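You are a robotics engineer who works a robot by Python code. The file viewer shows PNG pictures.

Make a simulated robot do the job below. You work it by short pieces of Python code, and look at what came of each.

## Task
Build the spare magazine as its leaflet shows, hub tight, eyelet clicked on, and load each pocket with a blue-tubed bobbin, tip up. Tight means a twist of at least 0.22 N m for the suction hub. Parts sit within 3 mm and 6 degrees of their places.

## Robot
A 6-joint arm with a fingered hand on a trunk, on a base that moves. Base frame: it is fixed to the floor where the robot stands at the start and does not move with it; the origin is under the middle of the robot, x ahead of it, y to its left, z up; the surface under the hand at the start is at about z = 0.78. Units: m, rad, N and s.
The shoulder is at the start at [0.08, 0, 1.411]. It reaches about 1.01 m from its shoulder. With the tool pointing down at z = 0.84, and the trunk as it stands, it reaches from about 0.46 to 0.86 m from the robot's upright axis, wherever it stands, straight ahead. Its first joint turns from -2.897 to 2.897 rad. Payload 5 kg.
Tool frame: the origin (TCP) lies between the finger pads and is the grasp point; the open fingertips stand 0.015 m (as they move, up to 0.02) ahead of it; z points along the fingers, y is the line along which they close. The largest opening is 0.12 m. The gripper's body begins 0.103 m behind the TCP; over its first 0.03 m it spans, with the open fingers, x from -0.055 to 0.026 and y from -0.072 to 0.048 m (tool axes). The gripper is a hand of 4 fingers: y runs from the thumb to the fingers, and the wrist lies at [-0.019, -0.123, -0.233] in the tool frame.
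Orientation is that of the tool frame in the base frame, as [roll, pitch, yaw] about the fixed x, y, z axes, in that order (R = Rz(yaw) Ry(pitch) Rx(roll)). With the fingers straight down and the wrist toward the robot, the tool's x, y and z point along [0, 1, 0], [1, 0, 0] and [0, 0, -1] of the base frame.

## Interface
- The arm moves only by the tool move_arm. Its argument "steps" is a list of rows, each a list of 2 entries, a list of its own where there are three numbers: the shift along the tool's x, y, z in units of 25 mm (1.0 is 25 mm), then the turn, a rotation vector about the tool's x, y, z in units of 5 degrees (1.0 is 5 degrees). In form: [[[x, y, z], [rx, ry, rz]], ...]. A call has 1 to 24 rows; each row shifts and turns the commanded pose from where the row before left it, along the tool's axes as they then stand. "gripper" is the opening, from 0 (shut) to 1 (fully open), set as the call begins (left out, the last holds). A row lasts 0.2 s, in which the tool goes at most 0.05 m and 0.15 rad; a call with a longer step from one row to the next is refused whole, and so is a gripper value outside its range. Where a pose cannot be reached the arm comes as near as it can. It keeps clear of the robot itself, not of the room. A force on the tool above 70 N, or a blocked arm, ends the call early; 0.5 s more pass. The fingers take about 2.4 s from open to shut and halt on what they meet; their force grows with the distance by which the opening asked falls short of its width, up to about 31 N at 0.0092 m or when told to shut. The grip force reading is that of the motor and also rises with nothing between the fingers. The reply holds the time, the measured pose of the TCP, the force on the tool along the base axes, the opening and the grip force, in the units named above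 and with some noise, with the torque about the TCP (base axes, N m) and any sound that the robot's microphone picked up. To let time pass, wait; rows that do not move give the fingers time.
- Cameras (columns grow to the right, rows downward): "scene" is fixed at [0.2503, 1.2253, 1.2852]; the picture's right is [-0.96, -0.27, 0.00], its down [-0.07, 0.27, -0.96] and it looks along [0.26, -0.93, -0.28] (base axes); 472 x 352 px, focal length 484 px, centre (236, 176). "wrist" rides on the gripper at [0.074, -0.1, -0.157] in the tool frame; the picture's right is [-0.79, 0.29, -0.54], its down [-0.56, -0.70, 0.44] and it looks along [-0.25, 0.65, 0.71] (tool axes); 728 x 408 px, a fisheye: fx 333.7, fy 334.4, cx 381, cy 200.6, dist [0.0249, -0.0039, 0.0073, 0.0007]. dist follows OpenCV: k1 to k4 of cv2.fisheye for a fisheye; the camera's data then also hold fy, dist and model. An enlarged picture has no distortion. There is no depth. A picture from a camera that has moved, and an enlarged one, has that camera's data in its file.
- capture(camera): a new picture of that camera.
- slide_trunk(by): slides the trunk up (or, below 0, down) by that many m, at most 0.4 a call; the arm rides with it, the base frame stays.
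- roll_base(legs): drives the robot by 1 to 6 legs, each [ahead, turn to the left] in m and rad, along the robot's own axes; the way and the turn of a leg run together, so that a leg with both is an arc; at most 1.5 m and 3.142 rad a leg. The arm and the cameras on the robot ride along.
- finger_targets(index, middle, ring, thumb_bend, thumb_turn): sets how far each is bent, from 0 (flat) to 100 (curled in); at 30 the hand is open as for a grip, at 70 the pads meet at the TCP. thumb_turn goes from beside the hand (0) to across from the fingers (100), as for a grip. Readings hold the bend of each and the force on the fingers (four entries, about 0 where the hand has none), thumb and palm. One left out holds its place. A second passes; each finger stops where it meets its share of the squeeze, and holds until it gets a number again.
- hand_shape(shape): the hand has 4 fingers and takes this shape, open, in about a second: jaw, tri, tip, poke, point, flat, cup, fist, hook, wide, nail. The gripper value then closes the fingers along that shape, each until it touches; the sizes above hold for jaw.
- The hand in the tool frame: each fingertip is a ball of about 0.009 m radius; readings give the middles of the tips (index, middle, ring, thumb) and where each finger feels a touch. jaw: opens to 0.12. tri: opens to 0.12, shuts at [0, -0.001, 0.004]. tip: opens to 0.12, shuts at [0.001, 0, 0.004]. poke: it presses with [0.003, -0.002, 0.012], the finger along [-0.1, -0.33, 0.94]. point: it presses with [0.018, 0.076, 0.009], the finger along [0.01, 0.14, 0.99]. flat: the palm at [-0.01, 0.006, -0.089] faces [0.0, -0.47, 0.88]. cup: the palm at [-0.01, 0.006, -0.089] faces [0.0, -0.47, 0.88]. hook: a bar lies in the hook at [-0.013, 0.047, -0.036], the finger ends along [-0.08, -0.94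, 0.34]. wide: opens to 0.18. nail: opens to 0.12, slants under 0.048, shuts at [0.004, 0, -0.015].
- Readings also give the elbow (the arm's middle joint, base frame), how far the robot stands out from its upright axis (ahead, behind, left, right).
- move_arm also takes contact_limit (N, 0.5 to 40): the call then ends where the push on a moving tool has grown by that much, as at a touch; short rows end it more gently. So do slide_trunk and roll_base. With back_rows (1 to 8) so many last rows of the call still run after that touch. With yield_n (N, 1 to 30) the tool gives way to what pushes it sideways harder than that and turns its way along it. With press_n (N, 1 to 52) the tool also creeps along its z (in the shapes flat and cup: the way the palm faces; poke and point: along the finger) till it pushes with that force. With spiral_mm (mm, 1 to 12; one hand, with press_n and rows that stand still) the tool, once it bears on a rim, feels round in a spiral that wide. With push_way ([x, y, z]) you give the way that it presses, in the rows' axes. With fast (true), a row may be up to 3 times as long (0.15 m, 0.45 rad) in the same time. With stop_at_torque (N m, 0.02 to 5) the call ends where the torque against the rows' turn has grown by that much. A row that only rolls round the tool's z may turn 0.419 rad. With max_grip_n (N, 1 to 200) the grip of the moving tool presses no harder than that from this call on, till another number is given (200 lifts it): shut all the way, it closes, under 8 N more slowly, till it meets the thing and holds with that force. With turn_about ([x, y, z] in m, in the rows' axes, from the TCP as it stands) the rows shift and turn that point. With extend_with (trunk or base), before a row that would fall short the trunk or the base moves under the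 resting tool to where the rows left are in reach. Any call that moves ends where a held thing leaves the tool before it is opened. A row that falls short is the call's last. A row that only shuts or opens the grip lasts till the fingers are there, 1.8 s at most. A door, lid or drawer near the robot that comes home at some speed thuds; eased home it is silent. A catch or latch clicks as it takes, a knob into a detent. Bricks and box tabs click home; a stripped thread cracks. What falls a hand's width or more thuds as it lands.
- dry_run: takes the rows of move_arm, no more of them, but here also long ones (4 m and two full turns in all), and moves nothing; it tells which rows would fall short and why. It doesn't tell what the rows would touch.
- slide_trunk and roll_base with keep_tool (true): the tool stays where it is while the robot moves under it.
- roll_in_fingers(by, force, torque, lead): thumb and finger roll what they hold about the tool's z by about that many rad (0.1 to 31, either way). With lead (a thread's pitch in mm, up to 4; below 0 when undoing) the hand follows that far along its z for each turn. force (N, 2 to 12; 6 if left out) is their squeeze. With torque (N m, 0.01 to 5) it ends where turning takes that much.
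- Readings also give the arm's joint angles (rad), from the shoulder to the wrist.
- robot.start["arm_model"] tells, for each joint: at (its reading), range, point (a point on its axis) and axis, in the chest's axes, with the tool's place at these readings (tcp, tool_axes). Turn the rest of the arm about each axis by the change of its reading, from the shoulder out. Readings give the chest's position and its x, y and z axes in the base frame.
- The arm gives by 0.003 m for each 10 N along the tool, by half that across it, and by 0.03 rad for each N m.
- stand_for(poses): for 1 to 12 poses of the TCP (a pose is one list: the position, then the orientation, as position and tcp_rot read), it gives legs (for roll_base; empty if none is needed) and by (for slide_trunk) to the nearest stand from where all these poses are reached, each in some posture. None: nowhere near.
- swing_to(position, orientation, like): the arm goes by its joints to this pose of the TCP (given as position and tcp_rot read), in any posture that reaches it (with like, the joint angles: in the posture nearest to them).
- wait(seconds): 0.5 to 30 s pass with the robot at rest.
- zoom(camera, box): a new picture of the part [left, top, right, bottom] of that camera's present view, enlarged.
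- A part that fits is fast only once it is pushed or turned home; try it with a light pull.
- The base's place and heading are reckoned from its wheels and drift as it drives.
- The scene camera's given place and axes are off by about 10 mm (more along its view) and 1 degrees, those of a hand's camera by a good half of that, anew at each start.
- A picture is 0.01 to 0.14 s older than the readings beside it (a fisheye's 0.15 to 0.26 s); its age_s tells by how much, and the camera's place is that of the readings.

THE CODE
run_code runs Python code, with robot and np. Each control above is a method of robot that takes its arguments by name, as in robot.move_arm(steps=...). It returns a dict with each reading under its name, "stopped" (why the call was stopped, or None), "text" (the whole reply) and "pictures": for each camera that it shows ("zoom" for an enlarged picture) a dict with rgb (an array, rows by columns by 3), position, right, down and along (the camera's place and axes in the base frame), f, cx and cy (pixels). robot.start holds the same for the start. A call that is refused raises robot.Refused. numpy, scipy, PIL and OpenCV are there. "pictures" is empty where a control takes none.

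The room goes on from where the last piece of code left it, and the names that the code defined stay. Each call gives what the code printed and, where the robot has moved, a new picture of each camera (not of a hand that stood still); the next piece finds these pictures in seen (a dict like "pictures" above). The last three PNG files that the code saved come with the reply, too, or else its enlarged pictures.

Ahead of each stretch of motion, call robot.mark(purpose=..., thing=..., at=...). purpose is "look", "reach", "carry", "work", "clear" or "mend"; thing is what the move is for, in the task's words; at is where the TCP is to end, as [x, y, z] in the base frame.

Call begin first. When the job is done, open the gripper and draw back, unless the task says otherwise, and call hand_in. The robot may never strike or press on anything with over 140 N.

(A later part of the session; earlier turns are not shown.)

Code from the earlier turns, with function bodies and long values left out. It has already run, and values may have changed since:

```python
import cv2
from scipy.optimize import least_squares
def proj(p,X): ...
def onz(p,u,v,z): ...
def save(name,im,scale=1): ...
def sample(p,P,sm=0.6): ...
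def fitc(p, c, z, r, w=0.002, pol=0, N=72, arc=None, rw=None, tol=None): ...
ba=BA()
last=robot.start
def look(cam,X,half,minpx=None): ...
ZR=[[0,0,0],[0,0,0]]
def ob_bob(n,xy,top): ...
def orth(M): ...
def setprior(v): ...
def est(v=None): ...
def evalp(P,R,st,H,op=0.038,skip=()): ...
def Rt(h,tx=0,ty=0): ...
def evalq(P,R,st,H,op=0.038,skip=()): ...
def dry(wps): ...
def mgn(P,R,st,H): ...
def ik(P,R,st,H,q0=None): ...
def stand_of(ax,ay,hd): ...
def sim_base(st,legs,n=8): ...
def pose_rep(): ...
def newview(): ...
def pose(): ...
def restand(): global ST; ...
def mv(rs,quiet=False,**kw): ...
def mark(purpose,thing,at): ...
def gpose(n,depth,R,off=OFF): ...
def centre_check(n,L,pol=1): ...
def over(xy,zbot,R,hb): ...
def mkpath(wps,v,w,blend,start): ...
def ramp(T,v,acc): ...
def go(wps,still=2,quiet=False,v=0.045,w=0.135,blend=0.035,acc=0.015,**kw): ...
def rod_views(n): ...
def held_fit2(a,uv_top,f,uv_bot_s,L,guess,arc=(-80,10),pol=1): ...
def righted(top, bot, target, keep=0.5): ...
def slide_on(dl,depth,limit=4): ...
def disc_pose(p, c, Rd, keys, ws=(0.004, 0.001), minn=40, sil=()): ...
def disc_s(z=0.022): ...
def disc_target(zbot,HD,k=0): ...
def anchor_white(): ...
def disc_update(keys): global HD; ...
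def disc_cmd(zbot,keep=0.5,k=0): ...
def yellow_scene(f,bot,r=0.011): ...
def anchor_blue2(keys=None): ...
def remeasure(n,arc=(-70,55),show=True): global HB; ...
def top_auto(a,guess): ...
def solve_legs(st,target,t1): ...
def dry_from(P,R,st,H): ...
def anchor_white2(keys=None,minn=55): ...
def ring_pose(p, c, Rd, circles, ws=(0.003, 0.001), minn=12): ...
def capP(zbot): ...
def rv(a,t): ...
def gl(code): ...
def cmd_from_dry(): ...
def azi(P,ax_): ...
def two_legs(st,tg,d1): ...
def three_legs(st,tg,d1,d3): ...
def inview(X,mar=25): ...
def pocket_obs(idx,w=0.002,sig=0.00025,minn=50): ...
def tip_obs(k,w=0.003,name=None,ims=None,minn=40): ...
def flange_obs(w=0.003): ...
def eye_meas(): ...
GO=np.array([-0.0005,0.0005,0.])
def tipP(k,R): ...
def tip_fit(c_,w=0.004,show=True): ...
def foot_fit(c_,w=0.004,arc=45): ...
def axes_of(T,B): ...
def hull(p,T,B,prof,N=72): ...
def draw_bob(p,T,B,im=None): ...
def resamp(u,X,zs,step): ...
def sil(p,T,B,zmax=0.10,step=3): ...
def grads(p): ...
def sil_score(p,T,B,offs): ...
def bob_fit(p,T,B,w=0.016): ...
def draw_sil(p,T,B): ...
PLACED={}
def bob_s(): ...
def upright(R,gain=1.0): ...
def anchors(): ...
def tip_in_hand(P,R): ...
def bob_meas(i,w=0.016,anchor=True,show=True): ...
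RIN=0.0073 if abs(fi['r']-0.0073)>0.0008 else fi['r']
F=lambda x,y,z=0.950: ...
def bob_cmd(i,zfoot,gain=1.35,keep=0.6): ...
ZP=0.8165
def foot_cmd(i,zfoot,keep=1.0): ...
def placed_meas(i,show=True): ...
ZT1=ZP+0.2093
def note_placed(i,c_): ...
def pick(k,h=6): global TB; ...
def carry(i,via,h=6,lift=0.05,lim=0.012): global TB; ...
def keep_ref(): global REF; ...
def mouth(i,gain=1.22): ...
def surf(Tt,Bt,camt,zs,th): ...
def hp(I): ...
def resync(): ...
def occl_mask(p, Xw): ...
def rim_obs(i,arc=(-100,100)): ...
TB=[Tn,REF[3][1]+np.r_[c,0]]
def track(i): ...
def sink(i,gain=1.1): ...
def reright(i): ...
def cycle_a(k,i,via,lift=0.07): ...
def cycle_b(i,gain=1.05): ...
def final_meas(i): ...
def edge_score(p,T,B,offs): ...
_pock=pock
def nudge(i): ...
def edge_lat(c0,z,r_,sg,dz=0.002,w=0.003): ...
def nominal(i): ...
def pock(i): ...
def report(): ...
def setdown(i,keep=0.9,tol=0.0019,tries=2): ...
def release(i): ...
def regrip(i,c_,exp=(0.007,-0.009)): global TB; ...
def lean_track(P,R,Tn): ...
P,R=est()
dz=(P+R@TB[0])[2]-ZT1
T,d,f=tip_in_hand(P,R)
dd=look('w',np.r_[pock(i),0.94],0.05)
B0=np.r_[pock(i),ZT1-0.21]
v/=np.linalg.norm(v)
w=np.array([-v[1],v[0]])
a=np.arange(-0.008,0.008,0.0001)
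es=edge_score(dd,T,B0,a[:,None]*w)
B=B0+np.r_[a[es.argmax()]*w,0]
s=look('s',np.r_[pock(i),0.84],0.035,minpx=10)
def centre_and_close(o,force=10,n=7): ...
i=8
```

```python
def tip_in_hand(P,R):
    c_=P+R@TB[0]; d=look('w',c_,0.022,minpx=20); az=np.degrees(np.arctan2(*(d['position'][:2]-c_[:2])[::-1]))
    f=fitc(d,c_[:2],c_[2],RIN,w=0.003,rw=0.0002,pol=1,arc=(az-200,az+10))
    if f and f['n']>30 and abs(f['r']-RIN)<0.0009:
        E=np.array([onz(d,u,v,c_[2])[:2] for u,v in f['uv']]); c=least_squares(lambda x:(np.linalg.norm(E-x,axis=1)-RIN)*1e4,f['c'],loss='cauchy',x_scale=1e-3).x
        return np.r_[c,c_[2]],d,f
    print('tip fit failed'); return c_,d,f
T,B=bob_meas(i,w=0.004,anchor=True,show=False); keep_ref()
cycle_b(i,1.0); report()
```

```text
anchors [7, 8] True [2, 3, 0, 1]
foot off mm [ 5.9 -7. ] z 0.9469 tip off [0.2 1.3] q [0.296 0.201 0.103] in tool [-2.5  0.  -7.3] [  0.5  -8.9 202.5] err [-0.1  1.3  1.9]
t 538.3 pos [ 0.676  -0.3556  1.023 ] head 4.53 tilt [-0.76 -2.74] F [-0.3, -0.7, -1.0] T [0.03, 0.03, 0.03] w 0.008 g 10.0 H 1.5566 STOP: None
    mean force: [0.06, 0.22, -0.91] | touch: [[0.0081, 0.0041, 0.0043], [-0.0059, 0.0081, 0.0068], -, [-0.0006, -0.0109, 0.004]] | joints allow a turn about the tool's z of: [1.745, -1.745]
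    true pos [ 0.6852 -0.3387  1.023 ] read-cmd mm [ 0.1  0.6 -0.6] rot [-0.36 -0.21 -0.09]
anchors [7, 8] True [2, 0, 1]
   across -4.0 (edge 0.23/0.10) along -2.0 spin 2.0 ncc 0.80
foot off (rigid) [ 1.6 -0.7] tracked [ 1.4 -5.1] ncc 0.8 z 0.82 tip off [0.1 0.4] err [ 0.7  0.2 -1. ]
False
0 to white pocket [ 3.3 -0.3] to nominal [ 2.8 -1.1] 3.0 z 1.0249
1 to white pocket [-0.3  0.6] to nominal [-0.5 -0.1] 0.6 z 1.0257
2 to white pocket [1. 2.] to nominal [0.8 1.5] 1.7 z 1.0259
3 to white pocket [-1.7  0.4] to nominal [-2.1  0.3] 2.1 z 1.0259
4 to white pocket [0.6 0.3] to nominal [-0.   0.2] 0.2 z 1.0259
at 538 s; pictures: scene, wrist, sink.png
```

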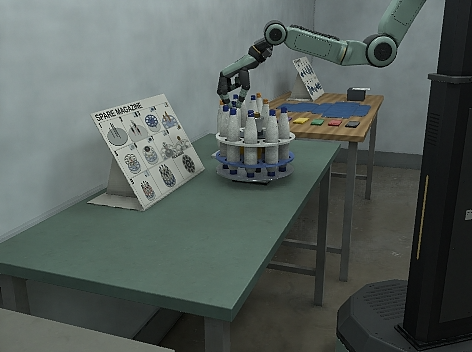

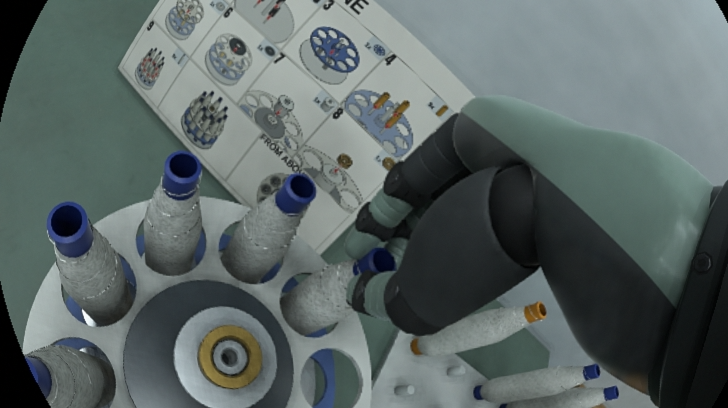

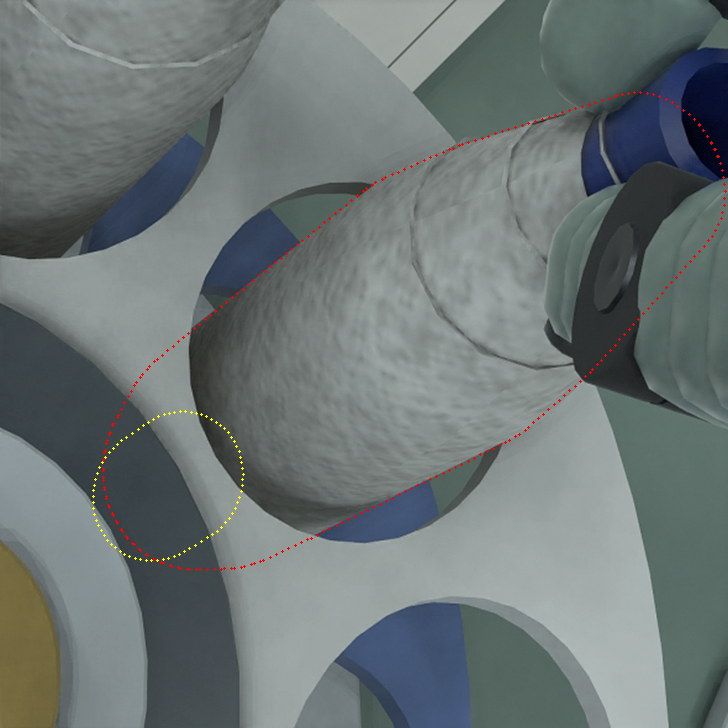

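```python
ok=reright(i); print(ok)
if ok: print(setdown(i))
report()
for o in ba.obs:
    if o['name'].startswith('pl0w'):
        p=ba.cam(o['p']) if 'raw' in o['p'] else o['p']; E=np.array([onz(p,u,v,ZT1)[:2] for u,v in o['uv']]); c=least_squares(lambda x:(np.linalg.norm(E-x,axis=1)-0.00966)*1e4,E.mean(0),x_scale=1e-3).x
        print(o['name'],round(o.get('chi',0),1),((c-nominal(0))*1000).round(1))
```

```text
t 539.6 pos [ 0.6771 -0.3569  1.0232] head 4.47 tilt [ 0.42 -2.42] F [0.5, 0.0, -1.3] T [0.02, 0.02, -0.04] w 0.0079 g 9.6 H 1.5566 STOP: None
    mean force: [-0.33, -0.11, -0.88] | touch: [[0.0067, 0.004, 0.0049], [-0.0064, 0.0082, 0.0087], -, [-0.0003, -0.0101, 0.0039]] | joints allow a turn about the tool's z of: [1.745, -1.745]
    true pos [ 0.6863 -0.3399  1.0232] read-cmd mm [ 1.1 -0.5 -0.8] rot [-0.7  -0.21 -0.1 ]
anchors [7, 8] True [2, 0, 1]
   across -0.8 (edge 0.25/0.11) along 0.3 spin -0.4 ncc 0.88
foot off (rigid) [ 0.1 -1.3] tracked [-0.6 -1.8] ncc 0.88 z 0.8207 tip off [ 0.5 -0.4] err [ 0.8 -0.2 -0.5]
True
t 541.6 pos [ 0.677  -0.3548  1.0185] head 4.47 tilt [ 0.42 -2.42] F [-0.2, -0.4, -1.3] T [0.01, 0.0, -0.01] w 0.0068 g 10.1 H 1.5565 STOP: stopped in row 6: the force on the tool changed by as much as was asked; the commanded pose now lies on the row's line, as far along as the tool got
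    touch: [[0.0064, 0.0041, 0.0051], [-0.0059, 0.0066, 0.0069], -, [-0.0007, -0.0098, 0.0035]] | joints allow a turn about the tool's z of: [1.745, -1.745] | stopped in row 6: the force on the tool changed by as much as was asked; the commanded pose now lies on the row's line, as far along as the tool got
    true pos [ 0.6861 -0.3378  1.0185] read-cmd mm [0. 0. 0.] rot [0. 0. 0.]
STOPPED stopped in row 6: the force on the tool changed by as much as was asked; the commanded pose now lies on the row's line, as far along as the tool got
anchors [7, 8] True [2, 0, 1]
   across 3.2 (edge 0.27/0.10) along 2.8 spin 0.4 ncc 0.82
foot off (rigid) [-0.6  0.3] tracked [-1.3  4.5] ncc 0.82 z 0.816 tip off [0.3 1.7] err [-0.2  0.3  0.3]
foot still off [-1.3107  4.4847]
False
0 to white pocket [ 3.3 -0.3] to nominal [ 2.7 -1.2] 3.0 z 1.025
1 to white pocket [-0.2  0.6] to nominal [-0.5 -0.1] 0.5 z 1.0256
2 to white pocket [1.  1.9] to nominal [0.8 1.5] 1.7 z 1.0258
3 to white pocket [-1.7  0.4] to nominal [-2.1  0.3] 2.1 z 1.0259
4 to white pocket [0.5 0.3] to nominal [-0.1  0.2] 0.3 z 1.0259
pl0wv103 2.1 [ 1.9 -0.4]
pl0wv110 0.9 [ 2.3 -1.2]
pl0wv111 0.8 [ 2.3 -1.2]
pl0wv112 0.4 [ 2.2 -1.2]
pl0wv113 0.5 [ 2.1 -1.2]
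pl0wv114 0.3 [ 2.1 -1.2]
at 542 s; pictures: scene, wrist, sink.png
```

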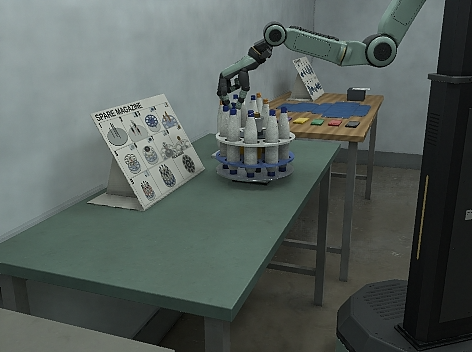

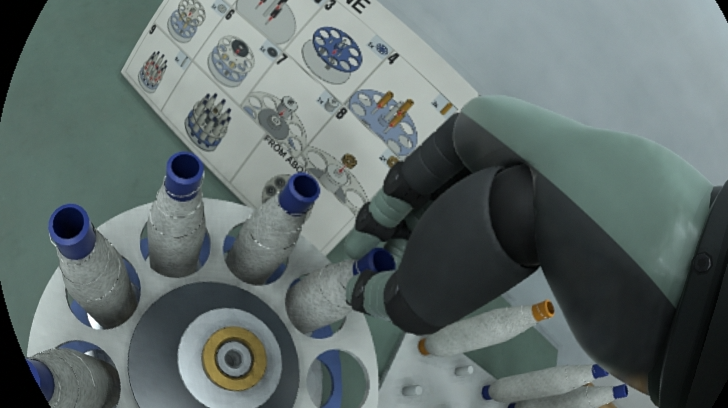

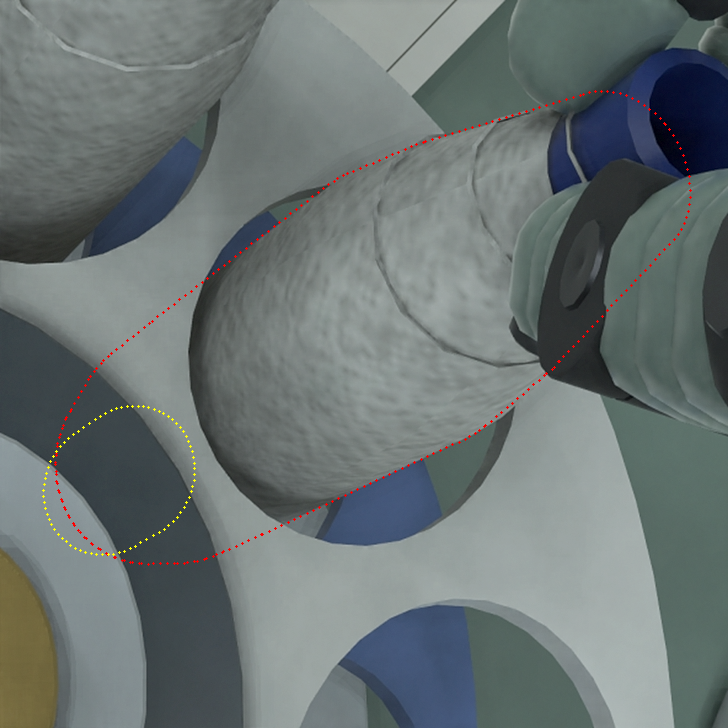

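```python
resync(); print(setdown(i)); report()
```

```text
t 544.1 pos [ 0.6779 -0.3578  1.0186] head 4.47 tilt [ 0.42 -2.42] F [0.4, 0.6, 0.2] T [0.01, -0.06, 0.01] w 0.0068 g 10.4 H 1.5565 STOP: stopped in row 8: the force on the tool changed by as much as was asked; the commanded pose now lies on the row's line, as far along as the tool got
    touch: [[0.0068, 0.0036, 0.0048], [-0.0055, 0.0067, 0.0084], -, [-0.0002, -0.0099, 0.0045]] | joints allow a turn about the tool's z of: [1.745, -1.745] | stopped in row 8: the force on the tool changed by as much as was asked; the commanded pose now lies on the row's line, as far along as the tool got
    true pos [ 0.6871 -0.3408  1.0186] read-cmd mm [0. 0. 0.] rot [0. 0. 0.]
STOPPED stopped in row 8: the force on the tool changed by as much as was asked; the commanded pose now lies on the row's line, as far along as the tool got
anchors [7] True [2, 0, 1]
   across -0.4 (edge 0.27/0.11) along -0.0 spin -0.2 ncc 0.88
foot off (rigid) [1.2 0.4] tracked [1.  0.1] ncc 0.88 z 0.8161 tip off [ 2.6 -2.3] err [ 1.1 -0.8  0.3]
anchors [7] True [2, 0, 1]
off [0.7 1.2] 9.68 57 rim [-0.7 -0.7] 44
True
0 to white pocket [ 3.2 -0.3] to nominal [ 2.7 -1.1] 2.9 z 1.0251
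1 to white pocket [-0.3  0.6] to nominal [-0.5 -0.1] 0.6 z 1.0257
2 to white pocket [1. 2.] to nominal [0.8 1.5] 1.7 z 1.0258
3 to white pocket [-1.7  0.4] to nominal [-2.1  0.3] 2.1 z 1.0259
4 to white pocket [0.5 0.3] to nominal [-0.1  0.3] 0.3 z 1.0259
8 to white pocket [1.3 1.8] to nominal [0.5 1. ] 1.1 z 1.0258
at 546 s; pictures: scene, wrist, sink.png, ov.png
```

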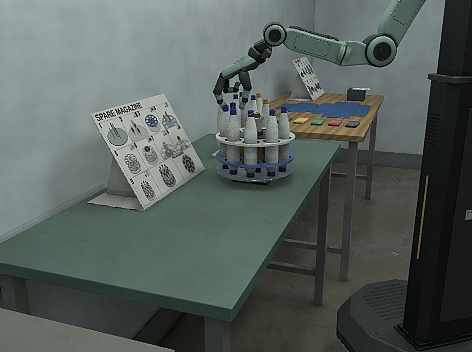

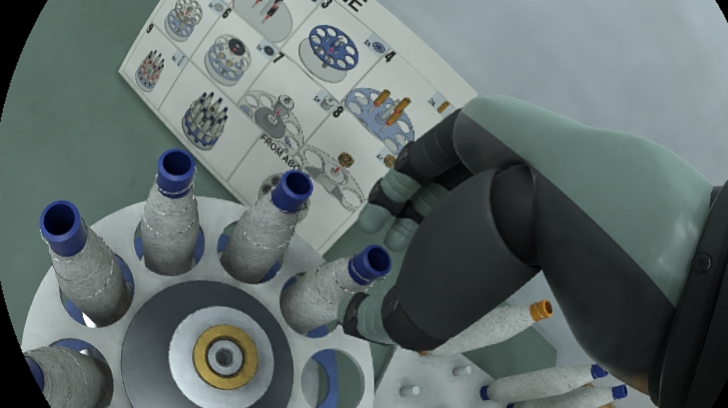

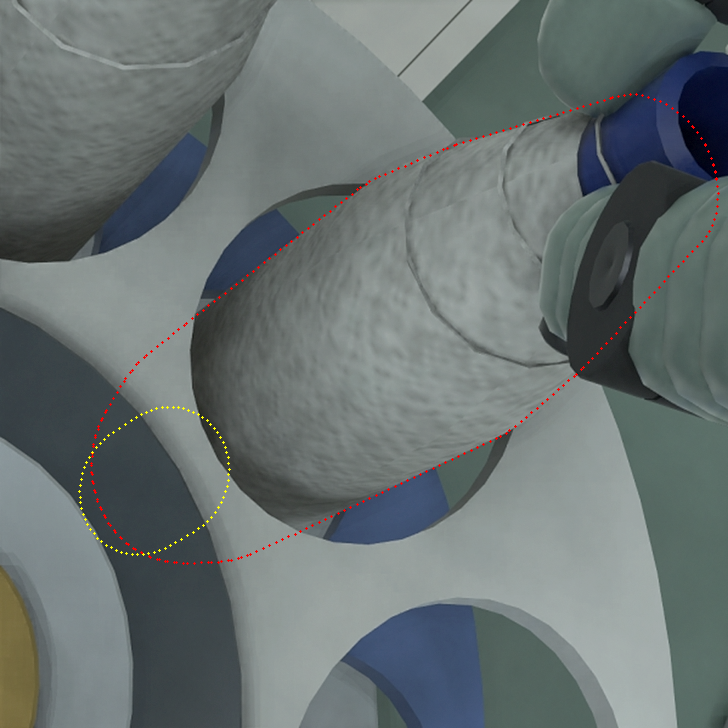

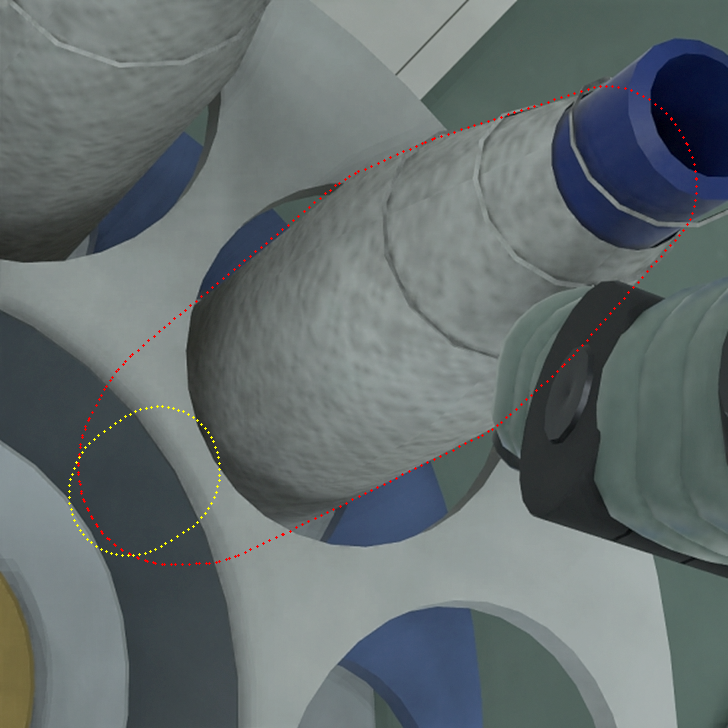

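```python
for j in PLACED: ba.pr['pl%d'%j]=(np.r_[ba.pr['pl%d'%j][0][:2],1.0258],np.array([0.004,0.004,0.0001]))
def note_placed(i,c_):
    PLACED[i]=c_; ba.var('pl%d'%i,np.r_[c_,ZT1],[0.004,0.004,0.0001]); ob_bob('pl%d'%i,c_,ZP+0.21)
for j in (0,1,2): print(j,rim_obs(j,(-110,110)))
ba.solve(6); report()
j=0; dd=look('w',np.r_[pock(j),0.965],0.06); c=ba.v['pl0'][:2]; im=draw_bob(dd,np.r_[c,ZP+0.21],np.r_[c,ZP])
for t_ in np.linspace(0,2*np.pi,60): u=proj(dd,np.r_[_pock(j)+0.0273*np.array([np.cos(t_),np.sin(t_)]),ba.v['zd3'][0]]); cv2.circle(im,(int(u[0]),int(u[1])),1,(0,255,0),-1)
save('ov.png',im)
CUR=0; v=dd['position'][:2]-c; v/=np.linalg.norm(v); w=np.array([-v[1],v[0]]); a=np.arange(-0.004,0.004,0.0001); P_=dict(PLACED); PLACED.pop(0)
es=edge_score(dd,np.r_[c,ZT1],np.r_[c,ZT1-0.21],a[:,None]*w); PLACED.update(P_); print('foot across',a[es.argmax()]*1000,w)
```

```text
0 [-0.1596  0.0497]
1 [-0.2094  0.0063]
2 [-0.227  -0.0036]
chi2 417.5 nobs 645 worst [('index_w', 143.5), ('mid_w', 136.3), ('index_s', 105.2), ('thumb_w', 100.3), ('thumb_s', 95.7), ('flangev79', 8.4)]
0 to white pocket [ 2.8 -0.3] to nominal [ 2.2 -1.1] 2.5 z 1.0258
1 to white pocket [-0.3  0.6] to nominal [-0.6 -0.1] 0.6 z 1.0258
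2 to white pocket [1. 2.] to nominal [0.8 1.5] 1.7 z 1.0258
3 to white pocket [-1.7  0.4] to nominal [-2.1  0.3] 2.1 z 1.0258
4 to white pocket [0.5 0.3] to nominal [-0.1  0.2] 0.2 z 1.0258
8 to white pocket [1.3 1.8] to nominal [0.5 0.9] 1.1 z 1.0258
foot across 0.599999999999992 [ 0.0739 -0.9973]
at 546 s; pictures: ov.png
```

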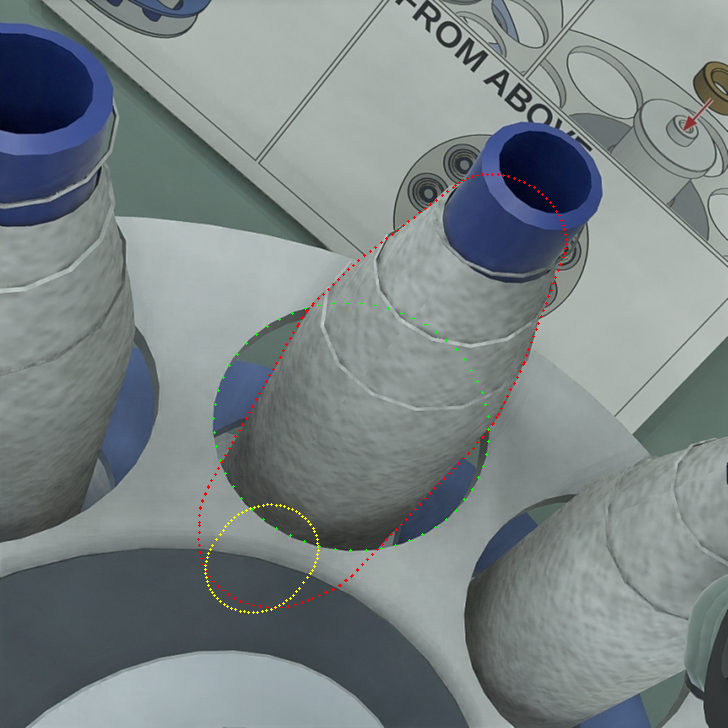

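```python
EXP=np.array([0.009,-0.012,0])
i=5; CUR=i; print(cycle_a('21',i,[(0.706,-0.62,0.905),(0.695,-0.53,0.945),(0.55,-0.42)]))
```

```text
ik err 0.0001 margin 0.68 q_end [-0.65  0.46  0.    1.28  0.3  -1.16 -0.5 ] {'bob21': 6, 'pl8': 7, 'bob20': 14}
t 549.3 pos [ 0.6795 -0.7044  0.9939] head 4.48 tilt [ 0.41 -0.12] F [-0.2, -0.2, 0.5] T [-0.01, -0.02, 0.02] w 0.0423 g 0.0 H 1.5566 STOP: None
    mean force: [-0.07, 0.08, 0.09] | joints allow a turn about the tool's z of: [1.92, -1.047]
    true pos [ 0.6969 -0.6873  0.9939] read-cmd mm [-1.1  0.8 -0.6] rot [ 0.41 -0.11 -0.17]
tip in tool [-1.1  0.7 -8.5] 68 9.7
t 551.4 pos [ 0.6794 -0.7057  0.9946] head 4.54 tilt [ 0.35 -0.12] F [0.4, 0.2, 0.8] T [0.01, 0.01, 0.01] w 0.0085 g 7.2 H 1.5566 STOP: None
    mean force: [0.24, 0.12, 0.15] | touch: [[0.0076, 0.0038, 0.0056], [-0.0065, 0.0067, 0.0087], -, [-0.0013, -0.0111, 0.0042]] | joints allow a turn about the tool's z of: [1.92, -1.047]
    true pos [ 0.6969 -0.6886  0.9946] read-cmd mm [-1.4  0.1 -0.9] rot [ 0.36 -0.11 -0.11]
[[0.0112, 0.0099, 0.0047], [-0.0119, 0.012, 0.0052], [-0.0321, -0.0083, -0.071], [-0.0002, -0.0181, 0.0037]] [4.0, 3.0, 0.0, 0.0, 6.9, 0.0]
tip [-1.1 -0.4 -7.6] foot [ -2.   -0.6 202.4]
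ik err 0.0001 margin 0.33 q_end [-1.42  0.14  0.    2.22 -0.23 -1.68  0.19] {'whitedisc': 12, 'pl4': 24, 'cap2': 28, 'bob12': 32, 'bob31': 32}
t 555.9 pos [ 0.5127 -0.3705  1.1459] head 4.63 tilt [-1.93 -3.87] F [0.1, 0.3, -0.4] T [0.03, -0.02, 0.02] w 0.0082 g 9.9 H 1.5566 STOP: None
    mean force: [-0.21, 0.38, -1.13] | touch: [[0.008, 0.0042, 0.0045], [-0.0067, 0.007, 0.0069], -, [-0.0026, -0.0101, 0.0043]] | joints allow a turn about the tool's z of: [0.873, -1.396]
    true pos [ 0.5223 -0.3575  1.1459] read-cmd mm [-0.5 -2.3 -1.1] rot [ 0.23 -0.14 -0.08]
[[0.0115, 0.0102, 0.0048], [-0.0118, 0.0108, 0.0052], [-0.0332, -0.0048, -0.0779], [-0.0002, -0.0184, 0.0029]] [6.8, 3.8, 0.1, 0.0, 8.4, 0.0]
anchors [5] True [2, 3, 4, 1, 8, 0]
foot off mm [ 5.2 -8.6] z 0.9446 tip off [-0.7 -2.2] q [0.289 0.198 0.083] in tool [-0.9 -0.8 -7.7] [  0.2  -9.1 202.2] err [ 0.7 -2.3 -0.2]
True
at 556 s; pictures: scene, wrist, pick.png, ov.png
```

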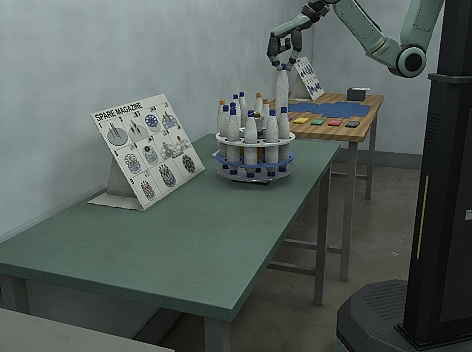

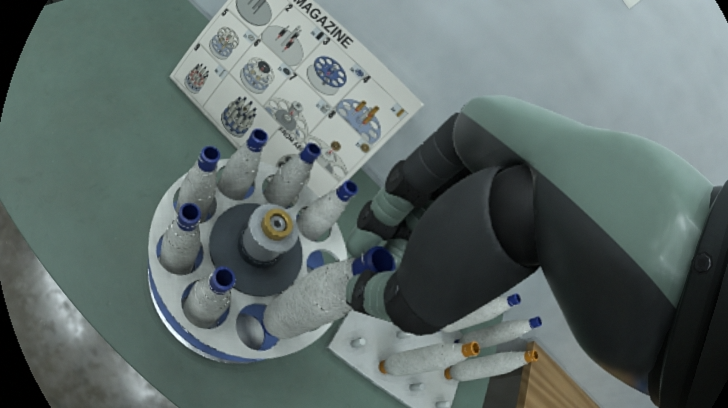

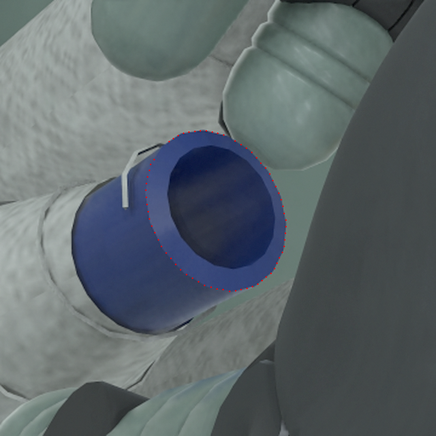

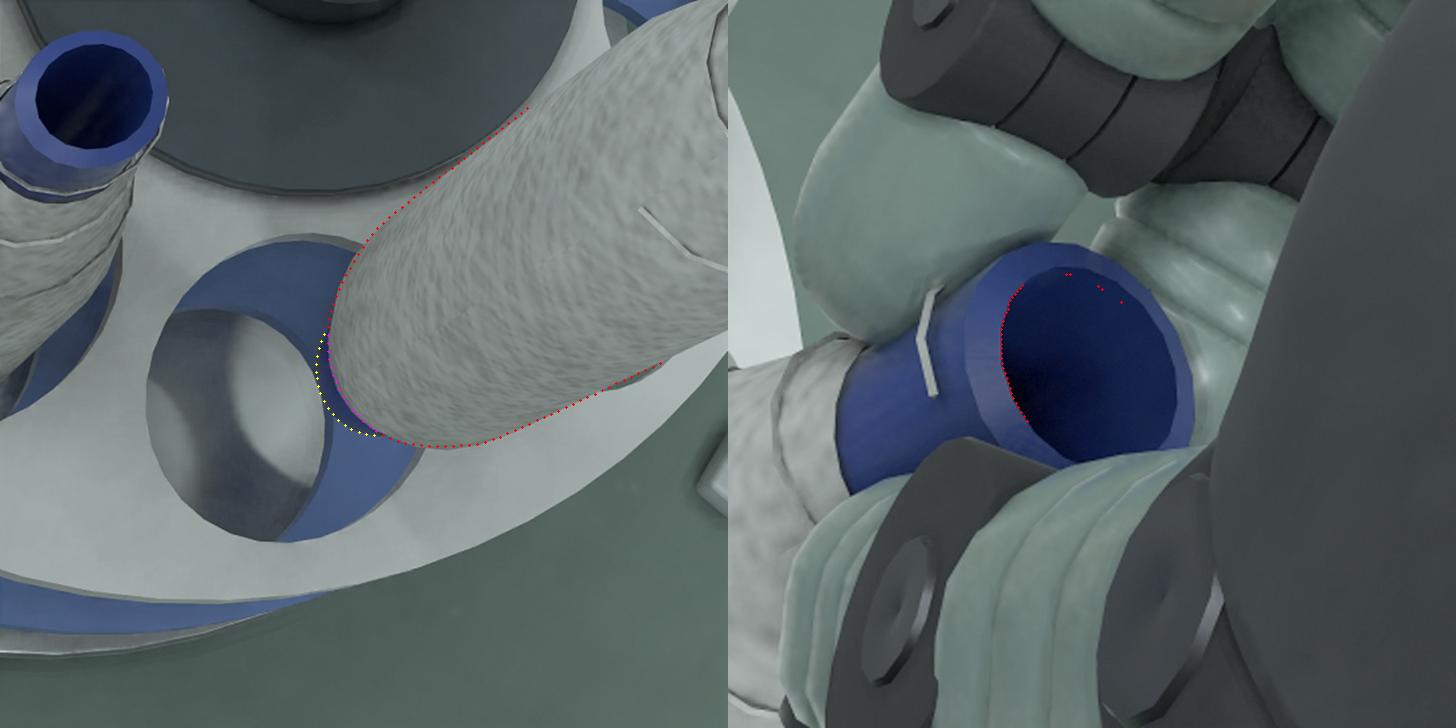

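```python
for n_ in ('pl4','pl3','pl8'):
    c_=ba.v[n_]; d=look('w',c_,0.016,minpx=16); fo=fitc(d,c_[:2],c_[2],0.00966,w=0.001,rw=0.0003); fi=fitc(d,c_[:2],c_[2],0.0074,w=0.001,rw=0.0005,pol=1)
    u=d['position'][:2]-c_[:2]; tn=np.linalg.norm(u)/(d['position'][2]-c_[2]); u/=np.linalg.norm(u); print(n_,'rin',round(fi['r']*1000,2),'rout',round(fo['r']*1000,2),'dz',round(-((fi['c']-fo['c'])@u)/tn*1000,2),fi['n'])
def tip_in_hand(P,R):
    c_=P+R@TB[0]; d=look('w',c_,0.022,minpx=20); az=np.degrees(np.arctan2(*(d['position'][:2]-c_[:2])[::-1])); c=c_[:2].copy()
    ang=np.radians(az+np.linspace(-215,5,90)); U=np.c_[np.cos(ang),np.sin(ang)]; zi=c_[2]+DZI
    for ww,st in ((0.003,0.00015),(0.0002,0.00004)):
        g=np.arange(-ww,ww+1e-9,st); offs=np.stack(np.meshgrid(g,g),-1).reshape(-1,2)+c
        def ring(r_,z): return np.log(np.nan_to_num(sample(d,np.concatenate([offs[:,None]+r_*U[None],np.full((len(offs),len(U),1),z)],-1)))+8)
        dl=max(st,0.00012); sc=np.sqrt(np.clip((ring(RIN+dl,zi)-ring(RIN-dl,zi)).mean(-1),0,0.4)).mean(1)+0.5*np.sqrt(np.minimum(np.linalg.norm(ring(0.00966+dl,c_[2])-ring(0.00966-dl,c_[2]),axis=-1),0.4)).mean(1)
        c=offs[sc.argmax()]
    f=dict(uv=proj(d,np.c_[c+RIN*U,np.full(len(U),zi)]))
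    return np.r_[c,c_[2]],d,f
```

```text
pl4 rin 7.39 rout 9.7 dz 1.0 64
pl3 rin 7.4 rout 9.69 dz 1.05 67
pl8 rin 7.36 rout 9.72 dz 1.03 63
at 556 s; pictures: 1136_zoom.png, 1137_zoom.png, 1138_zoom.png
```

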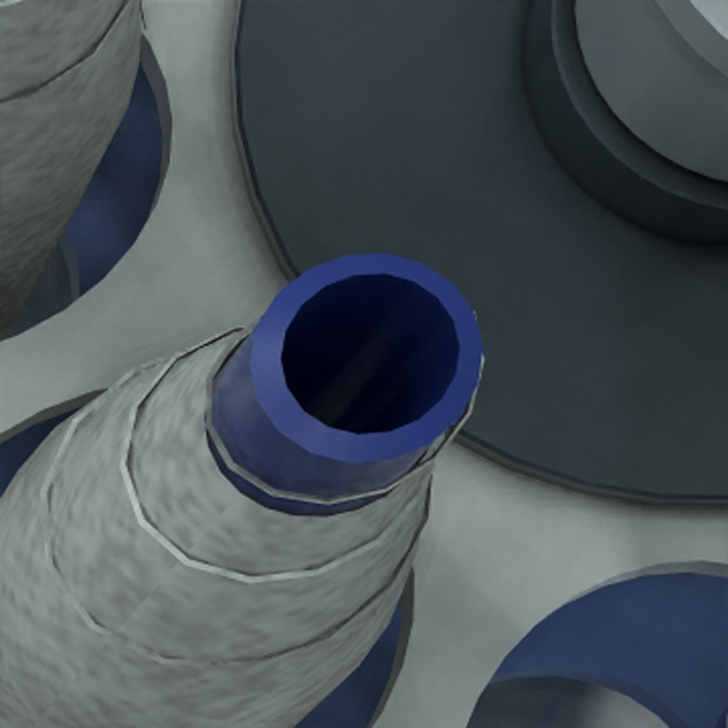

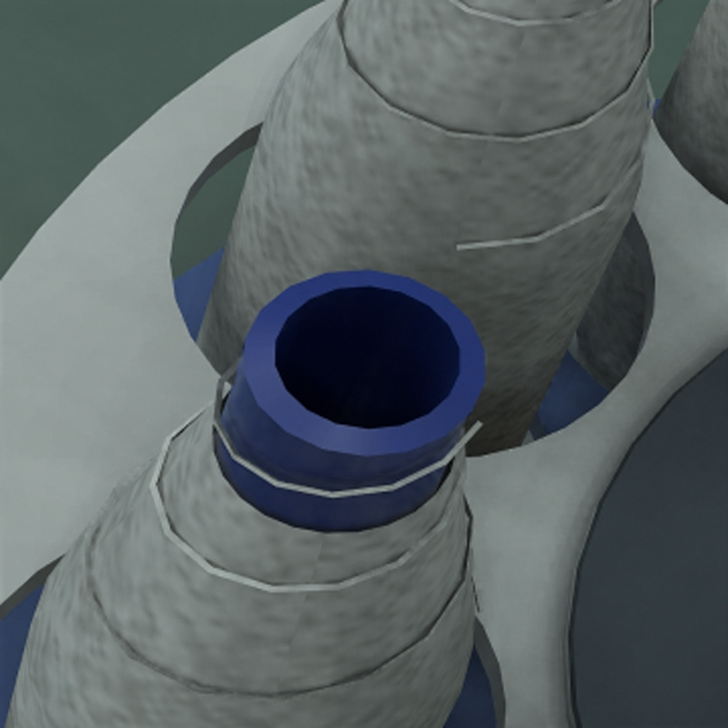

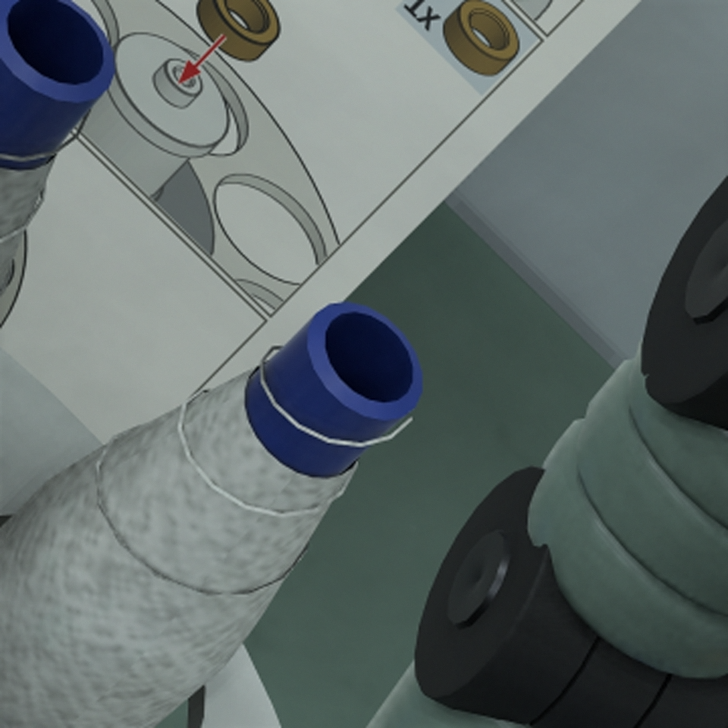

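```python
RIN=0.00738; DZI=0.001
T,B=bob_meas(i,w=0.004,anchor=True,show=True); keep_ref()
def cycle_b(i,gain=1.05):
    ok=sink(i,gain); P,R=est(); off=np.linalg.norm((P+R@TB[1])[:2]-pock(i)); print(ok)
    if ok: print(setdown(i))
cycle_b(i,1.1); report()
```

```text
anchors [5] True [2, 3, 4, 1, 8, 0]
foot off mm [ 5.1 -8.8] z 0.9446 tip off [-0.9 -2.3] q [0.29  0.202 0.127] in tool [-0.9 -0.9 -7.7] [  0.   -9.2 202.2] err [ 0.7 -2.3 -0.2]
t 558.8 pos [ 0.5148 -0.3662  1.0227] head 4.42 tilt [ 0.32 -1.91] F [-0.5, -0.1, -1.0] T [0.05, 0.03, -0.03] w 0.0083 g 10.4 H 1.5566 STOP: None
    mean force: [0.27, -0.32, -0.79] | touch: [[0.0072, 0.003, 0.0052], [-0.0057, 0.0062, 0.0066], -, [-0.0025, -0.01, 0.0035]] | joints allow a turn about the tool's z of: [1.396, -1.92]
    true pos [ 0.5243 -0.3531  1.0227] read-cmd mm [ 0.2  1.2 -1.4] rot [ 0.49  0.08 -0.19]
anchors [5] True [2, 3, 4, 1, 8, 0]
   across -1.0 (edge 0.25/0.13) along -0.6 spin 0.8 ncc 0.87
foot off (rigid) [-1.4  3. ] tracked [-1.4  1.8] ncc 0.87 z 0.8204 tip off [-0.3  2. ] err [ 0.   1.2 -1.3]
True
t 560.2 pos [ 0.5151 -0.3688  1.0173] head 4.54 tilt [ 0.22 -2.09] F [0.8, 0.6, 0.0] T [0.02, 0.01, 0.02] w 0.0088 g 10.2 H 1.5566 STOP: None
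    touch: [[0.0072, 0.0048, 0.005], [-0.0055, 0.0073, 0.0067], -, [-0.0017, -0.0092, 0.0043]] | joints allow a turn about the tool's z of: [1.396, -1.92]
    true pos [ 0.5246 -0.3557  1.0173] read-cmd mm [-0.8  0.3  0.2] rot [ 0.4  -0.11 -0.07]
t 560.7 pos [ 0.5147 -0.3688  1.0172] head 4.54 tilt [ 0.22 -2.09] F [-0.1, -0.5, 1.7] T [-0.03, -0.04, 0.02] w 0.0089 g 9.8 H 1.5566 STOP: None
    mean force: [0.01, 0.22, 1.69] | touch: [[0.0077, 0.0044, 0.005], [-0.0051, 0.0073, 0.0067], -, [-0.0012, -0.0104, 0.0043]]
anchors [5] True [2, 3, 4, 1, 8, 0]
   across 3.8 (edge 0.27/0.11) along 3.3 spin -0.0 ncc 0.87
foot off (rigid) [0.3 0.1] tracked [-0.6  5. ] ncc 0.87 z 0.8156 tip off [ 1.2 -0.1] err [-0.3  1.1  0.9]
foot still off [-0.5782  5.0287]
False
0 to white pocket [ 2.8 -0.3] to nominal [ 2.3 -1.2] 2.6 z 1.0258
1 to white pocket [-0.3  0.6] to nominal [-0.6 -0.1] 0.6 z 1.0258
2 to white pocket [1.  1.9] to nominal [0.8 1.5] 1.7 z 1.0258
3 to white pocket [-1.7  0.4] to nominal [-2.   0.3] 2.1 z 1.0258
4 to white pocket [0.4 0.3] to nominal [-0.2  0.3] 0.3 z 1.0258
8 to white pocket [1.3 1.7] to nominal [0.5 0.9] 1.0 z 1.0258
at 561 s; pictures: scene, wrist, ov.png, sink.png
```

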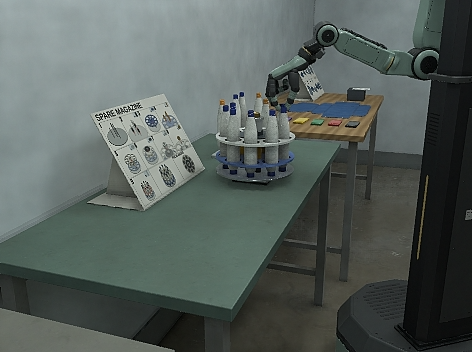

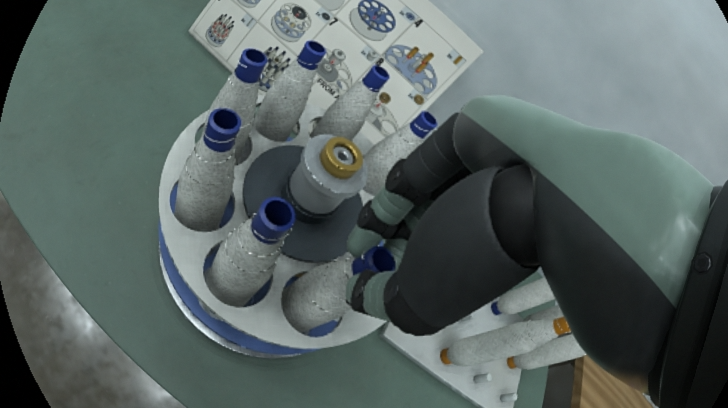

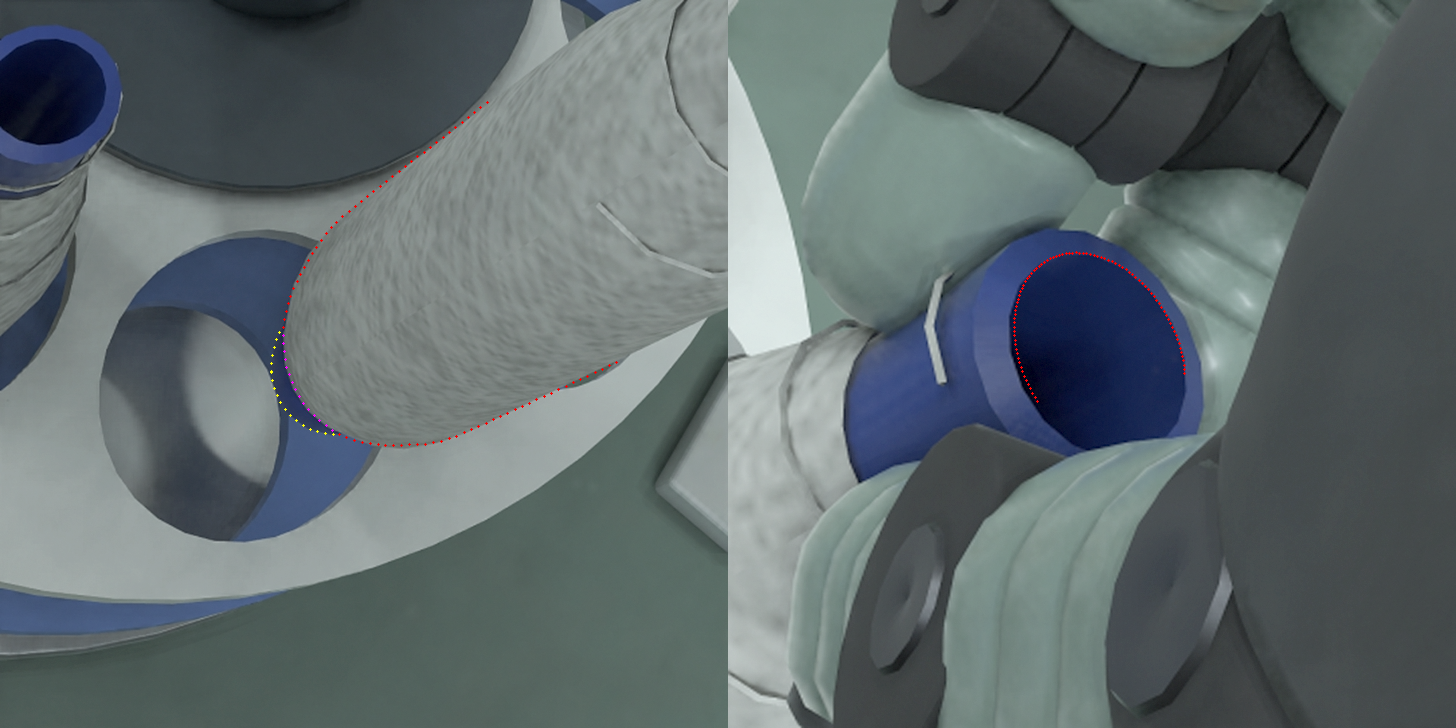

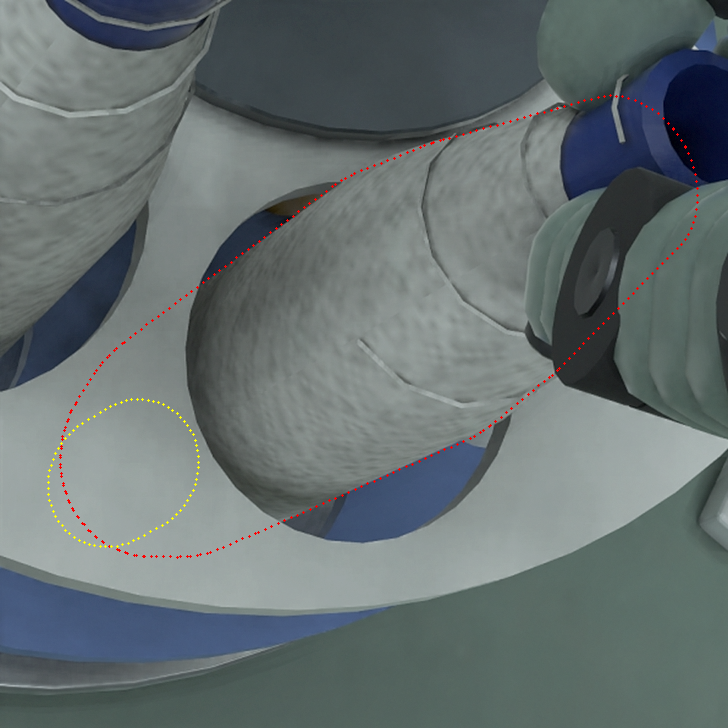

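```python
resync(); print(setdown(i)); report()
```

```text
t 563.0 pos [ 0.5163 -0.372   1.0185] head 4.54 tilt [ 0.22 -2.09] F [0.9, -0.6, -0.5] T [0.02, -0.01, 0.02] w 0.0089 g 10.3 H 1.5565 STOP: stopped in row 8: the force on the tool changed by as much as was asked; the commanded pose now lies on the row's line, as far along as the tool got
    touch: [[0.0068, 0.0049, 0.0049], [-0.0066, 0.0071, 0.0071], -, [-0.0008, -0.0099, 0.0044]] | joints allow a turn about the tool's z of: [1.396, -1.92] | stopped in row 8: the force on the tool changed by as much as was asked; the commanded pose now lies on the row's line, as far along as the tool got
    true pos [ 0.5259 -0.3589  1.0185] read-cmd mm [0. 0. 0.] rot [0. 0. 0.]
STOPPED stopped in row 8: the force on the tool changed by as much as was asked; the commanded pose now lies on the row's line, as far along as the tool got
anchors [] True [2, 3, 4, 1, 8, 0]
   across -0.6 (edge 0.27/0.12) along 0.1 spin 0.2 ncc 0.88
foot off (rigid) [0.6 0.1] tracked [ 0.1 -0.3] ncc 0.88 z 0.8159 tip off [ 2.5 -4.9] err [ 0.5 -0.7 -0.2]
anchors [] True [2, 3, 4, 1, 8, 0]
off [-0.6  0.1] 9.7 64 rim [-0.8 -0.3] 47
True
0 to white pocket [ 2.8 -0.3] to nominal [ 2.3 -1.2] 2.6 z 1.0258
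1 to white pocket [-0.3  0.6] to nominal [-0.5 -0.2] 0.6 z 1.0258
2 to white pocket [1.  1.9] to nominal [0.8 1.5] 1.7 z 1.0258
3 to white pocket [-1.7  0.5] to nominal [-2.   0.3] 2.1 z 1.0258
4 to white pocket [0.4 0.4] to nominal [-0.2  0.3] 0.3 z 1.0258
5 to white pocket [0.  0.3] to nominal [-0.8  0.1] 0.8 z 1.0258
8 to white pocket [1.3 1.7] to nominal [0.5 0.8] 1.0 z 1.0258
at 565 s; pictures: scene, wrist, sink.png, ov.png
```

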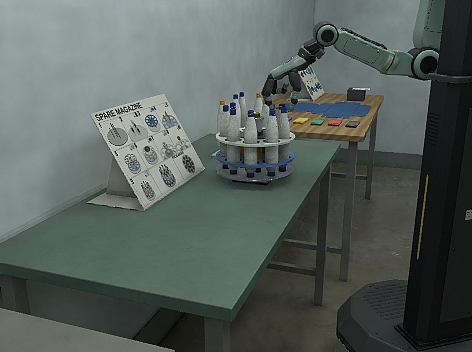

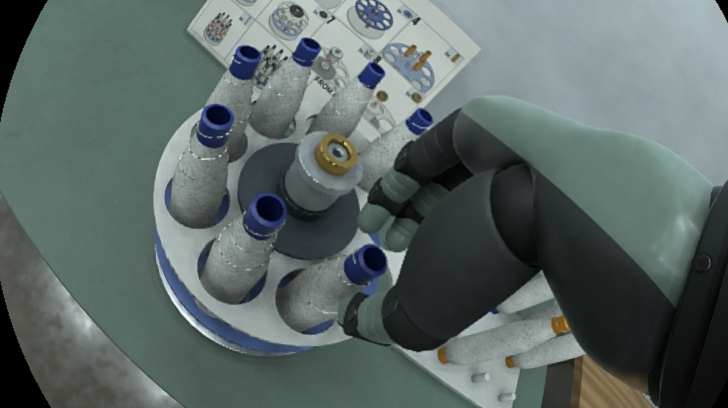

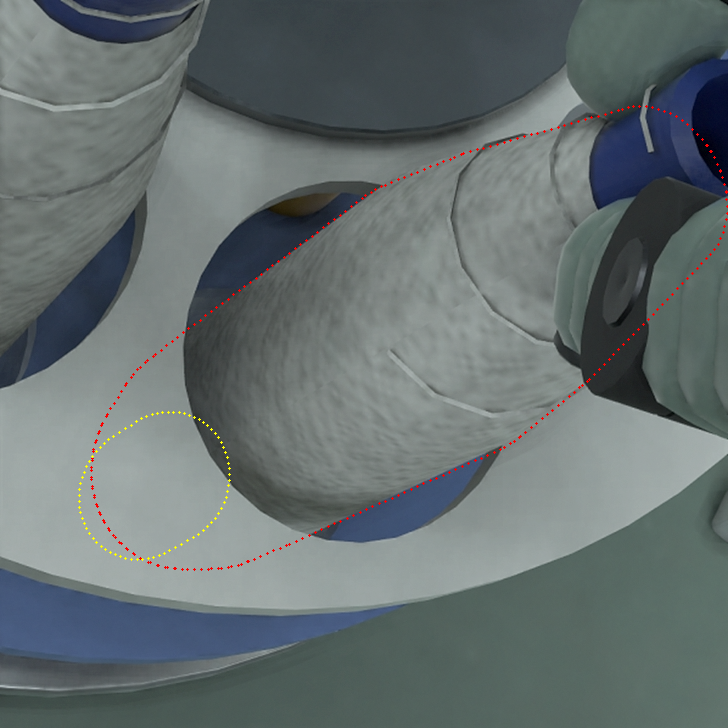

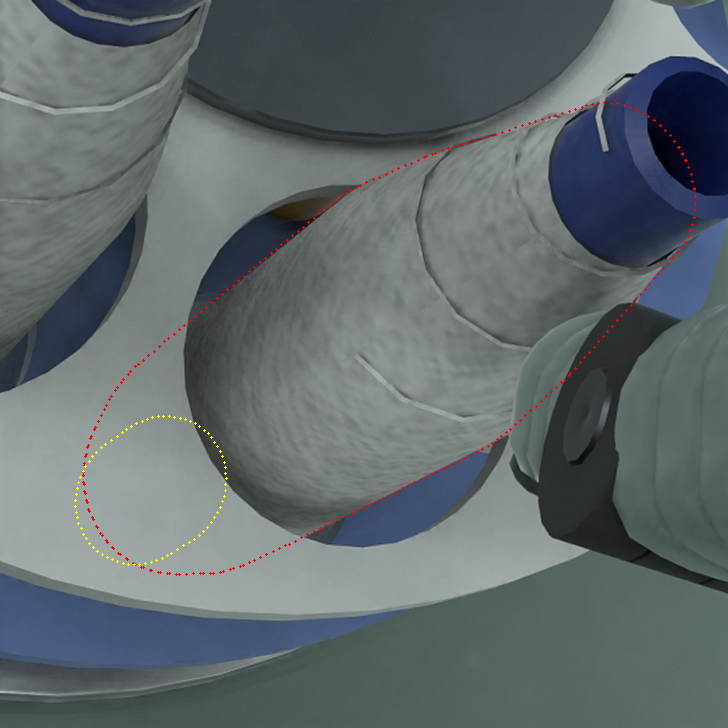

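```python
EXP=np.array([0.005,-0.010,0])
i=6; CUR=i; print(cycle_a('20',i,[(0.715,-0.62,0.905),(0.69,-0.53,0.945),(0.585,-0.445)]))
```

```text
ik err 0.0000 margin 0.50 q_end [-0.68  0.69  0.    0.88  0.31 -0.99 -0.52] {'bob20': 6, 'pl5': 6}
t 568.9 pos [ 0.7565 -0.7146  0.9952] head 4.65 tilt [-0.02  0.26] F [-0.1, 0.0, -0.6] T [-0.01, 0.01, 0.02] w 0.0426 g 0.0 H 1.5566 STOP: None
    mean force: [-0.12, 0.35, -0.1] | joints allow a turn about the tool's z of: [1.396, -0.349]
    true pos [ 0.7741 -0.6957  0.9952] read-cmd mm [ 1.4 -1.3  0.7] rot [-0.03  0.26  0.01]
tip in tool [ 0.1 -0.7 -7.1] 50 9.71
t 571.0 pos [ 0.7542 -0.7124  0.9943] head 4.88 tilt [-0.    0.03] F [-0.7, -0.2, 0.1] T [0.01, -0.03, 0.0] w 0.0071 g 9.7 H 1.5566 STOP: None
    mean force: [-0.01, 0.02, 0.25] | touch: [[0.0059, 0.005, 0.0068], [-0.0059, 0.0086, 0.0103], -, [-0.0019, -0.0098, 0.0039]] | joints allow a turn about the tool's z of: [1.396, -0.349]
    true pos [ 0.7718 -0.6936  0.9943] read-cmd mm [0.3 0.3 0.2] rot [-0.    0.03  0.24]
[[0.0107, 0.0088, 0.0054], [-0.0112, 0.0137, 0.0048], [-0.0329, -0.0076, -0.072], [-0.0013, -0.0178, 0.003]] [5.4, 5.2, 0.1, 0.0, 10.1, 0.1]
tip [-1.3 -0.1 -8.3] foot [ -1.3   0.5 201.7]
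ik err 0.0001 margin 0.36 q_end [-1.27  0.22  0.    2.11 -0.12 -1.64  0.1 ] {'whitedisc': 12, 'pl5': 24, 'cap2': 29, 'bob30': 31}
t 575.3 pos [ 0.5656 -0.4059  1.1456] head 4.60 tilt [-1.03 -2.99] F [0.7, 0.0, -1.0] T [-0.01, 0.0, 0.02] w 0.007 g 10.0 H 1.5566 STOP: None
    mean force: [-0.03, -0.31, -0.55] | touch: [[0.0063, 0.0038, 0.0055], [-0.0049, 0.0087, 0.0082], -, [-0.0017, -0.0102, 0.0042]] | joints allow a turn about the tool's z of: [1.047, -1.396]
    true pos [ 0.576  -0.3916  1.1456] read-cmd mm [ 0.8  0.  -0.4] rot [ 0.09  0.11 -0.08]
[[0.0107, 0.0088, 0.0054], [-0.0112, 0.0137, 0.0048], [-0.0328, -0.0051, -0.0779], [0.0, -0.0164, 0.0031]] [5.6, 5.2, 0.0, 0.1, 9.2, 0.0]
anchors [6] True [2, 3, 4, 1, 8, 0, 5]
foot off mm [ 0.4 -4.2] z 0.9435 tip off [-1.3 -1.2] q [0.294 0.193 0.087] in tool [-1.6 -0.5 -8.3] [  0.   -9.4 201.5] err [ 0.  -0.7 -0.9]
True
at 575 s; pictures: scene, wrist, pick.png, ov.png
```

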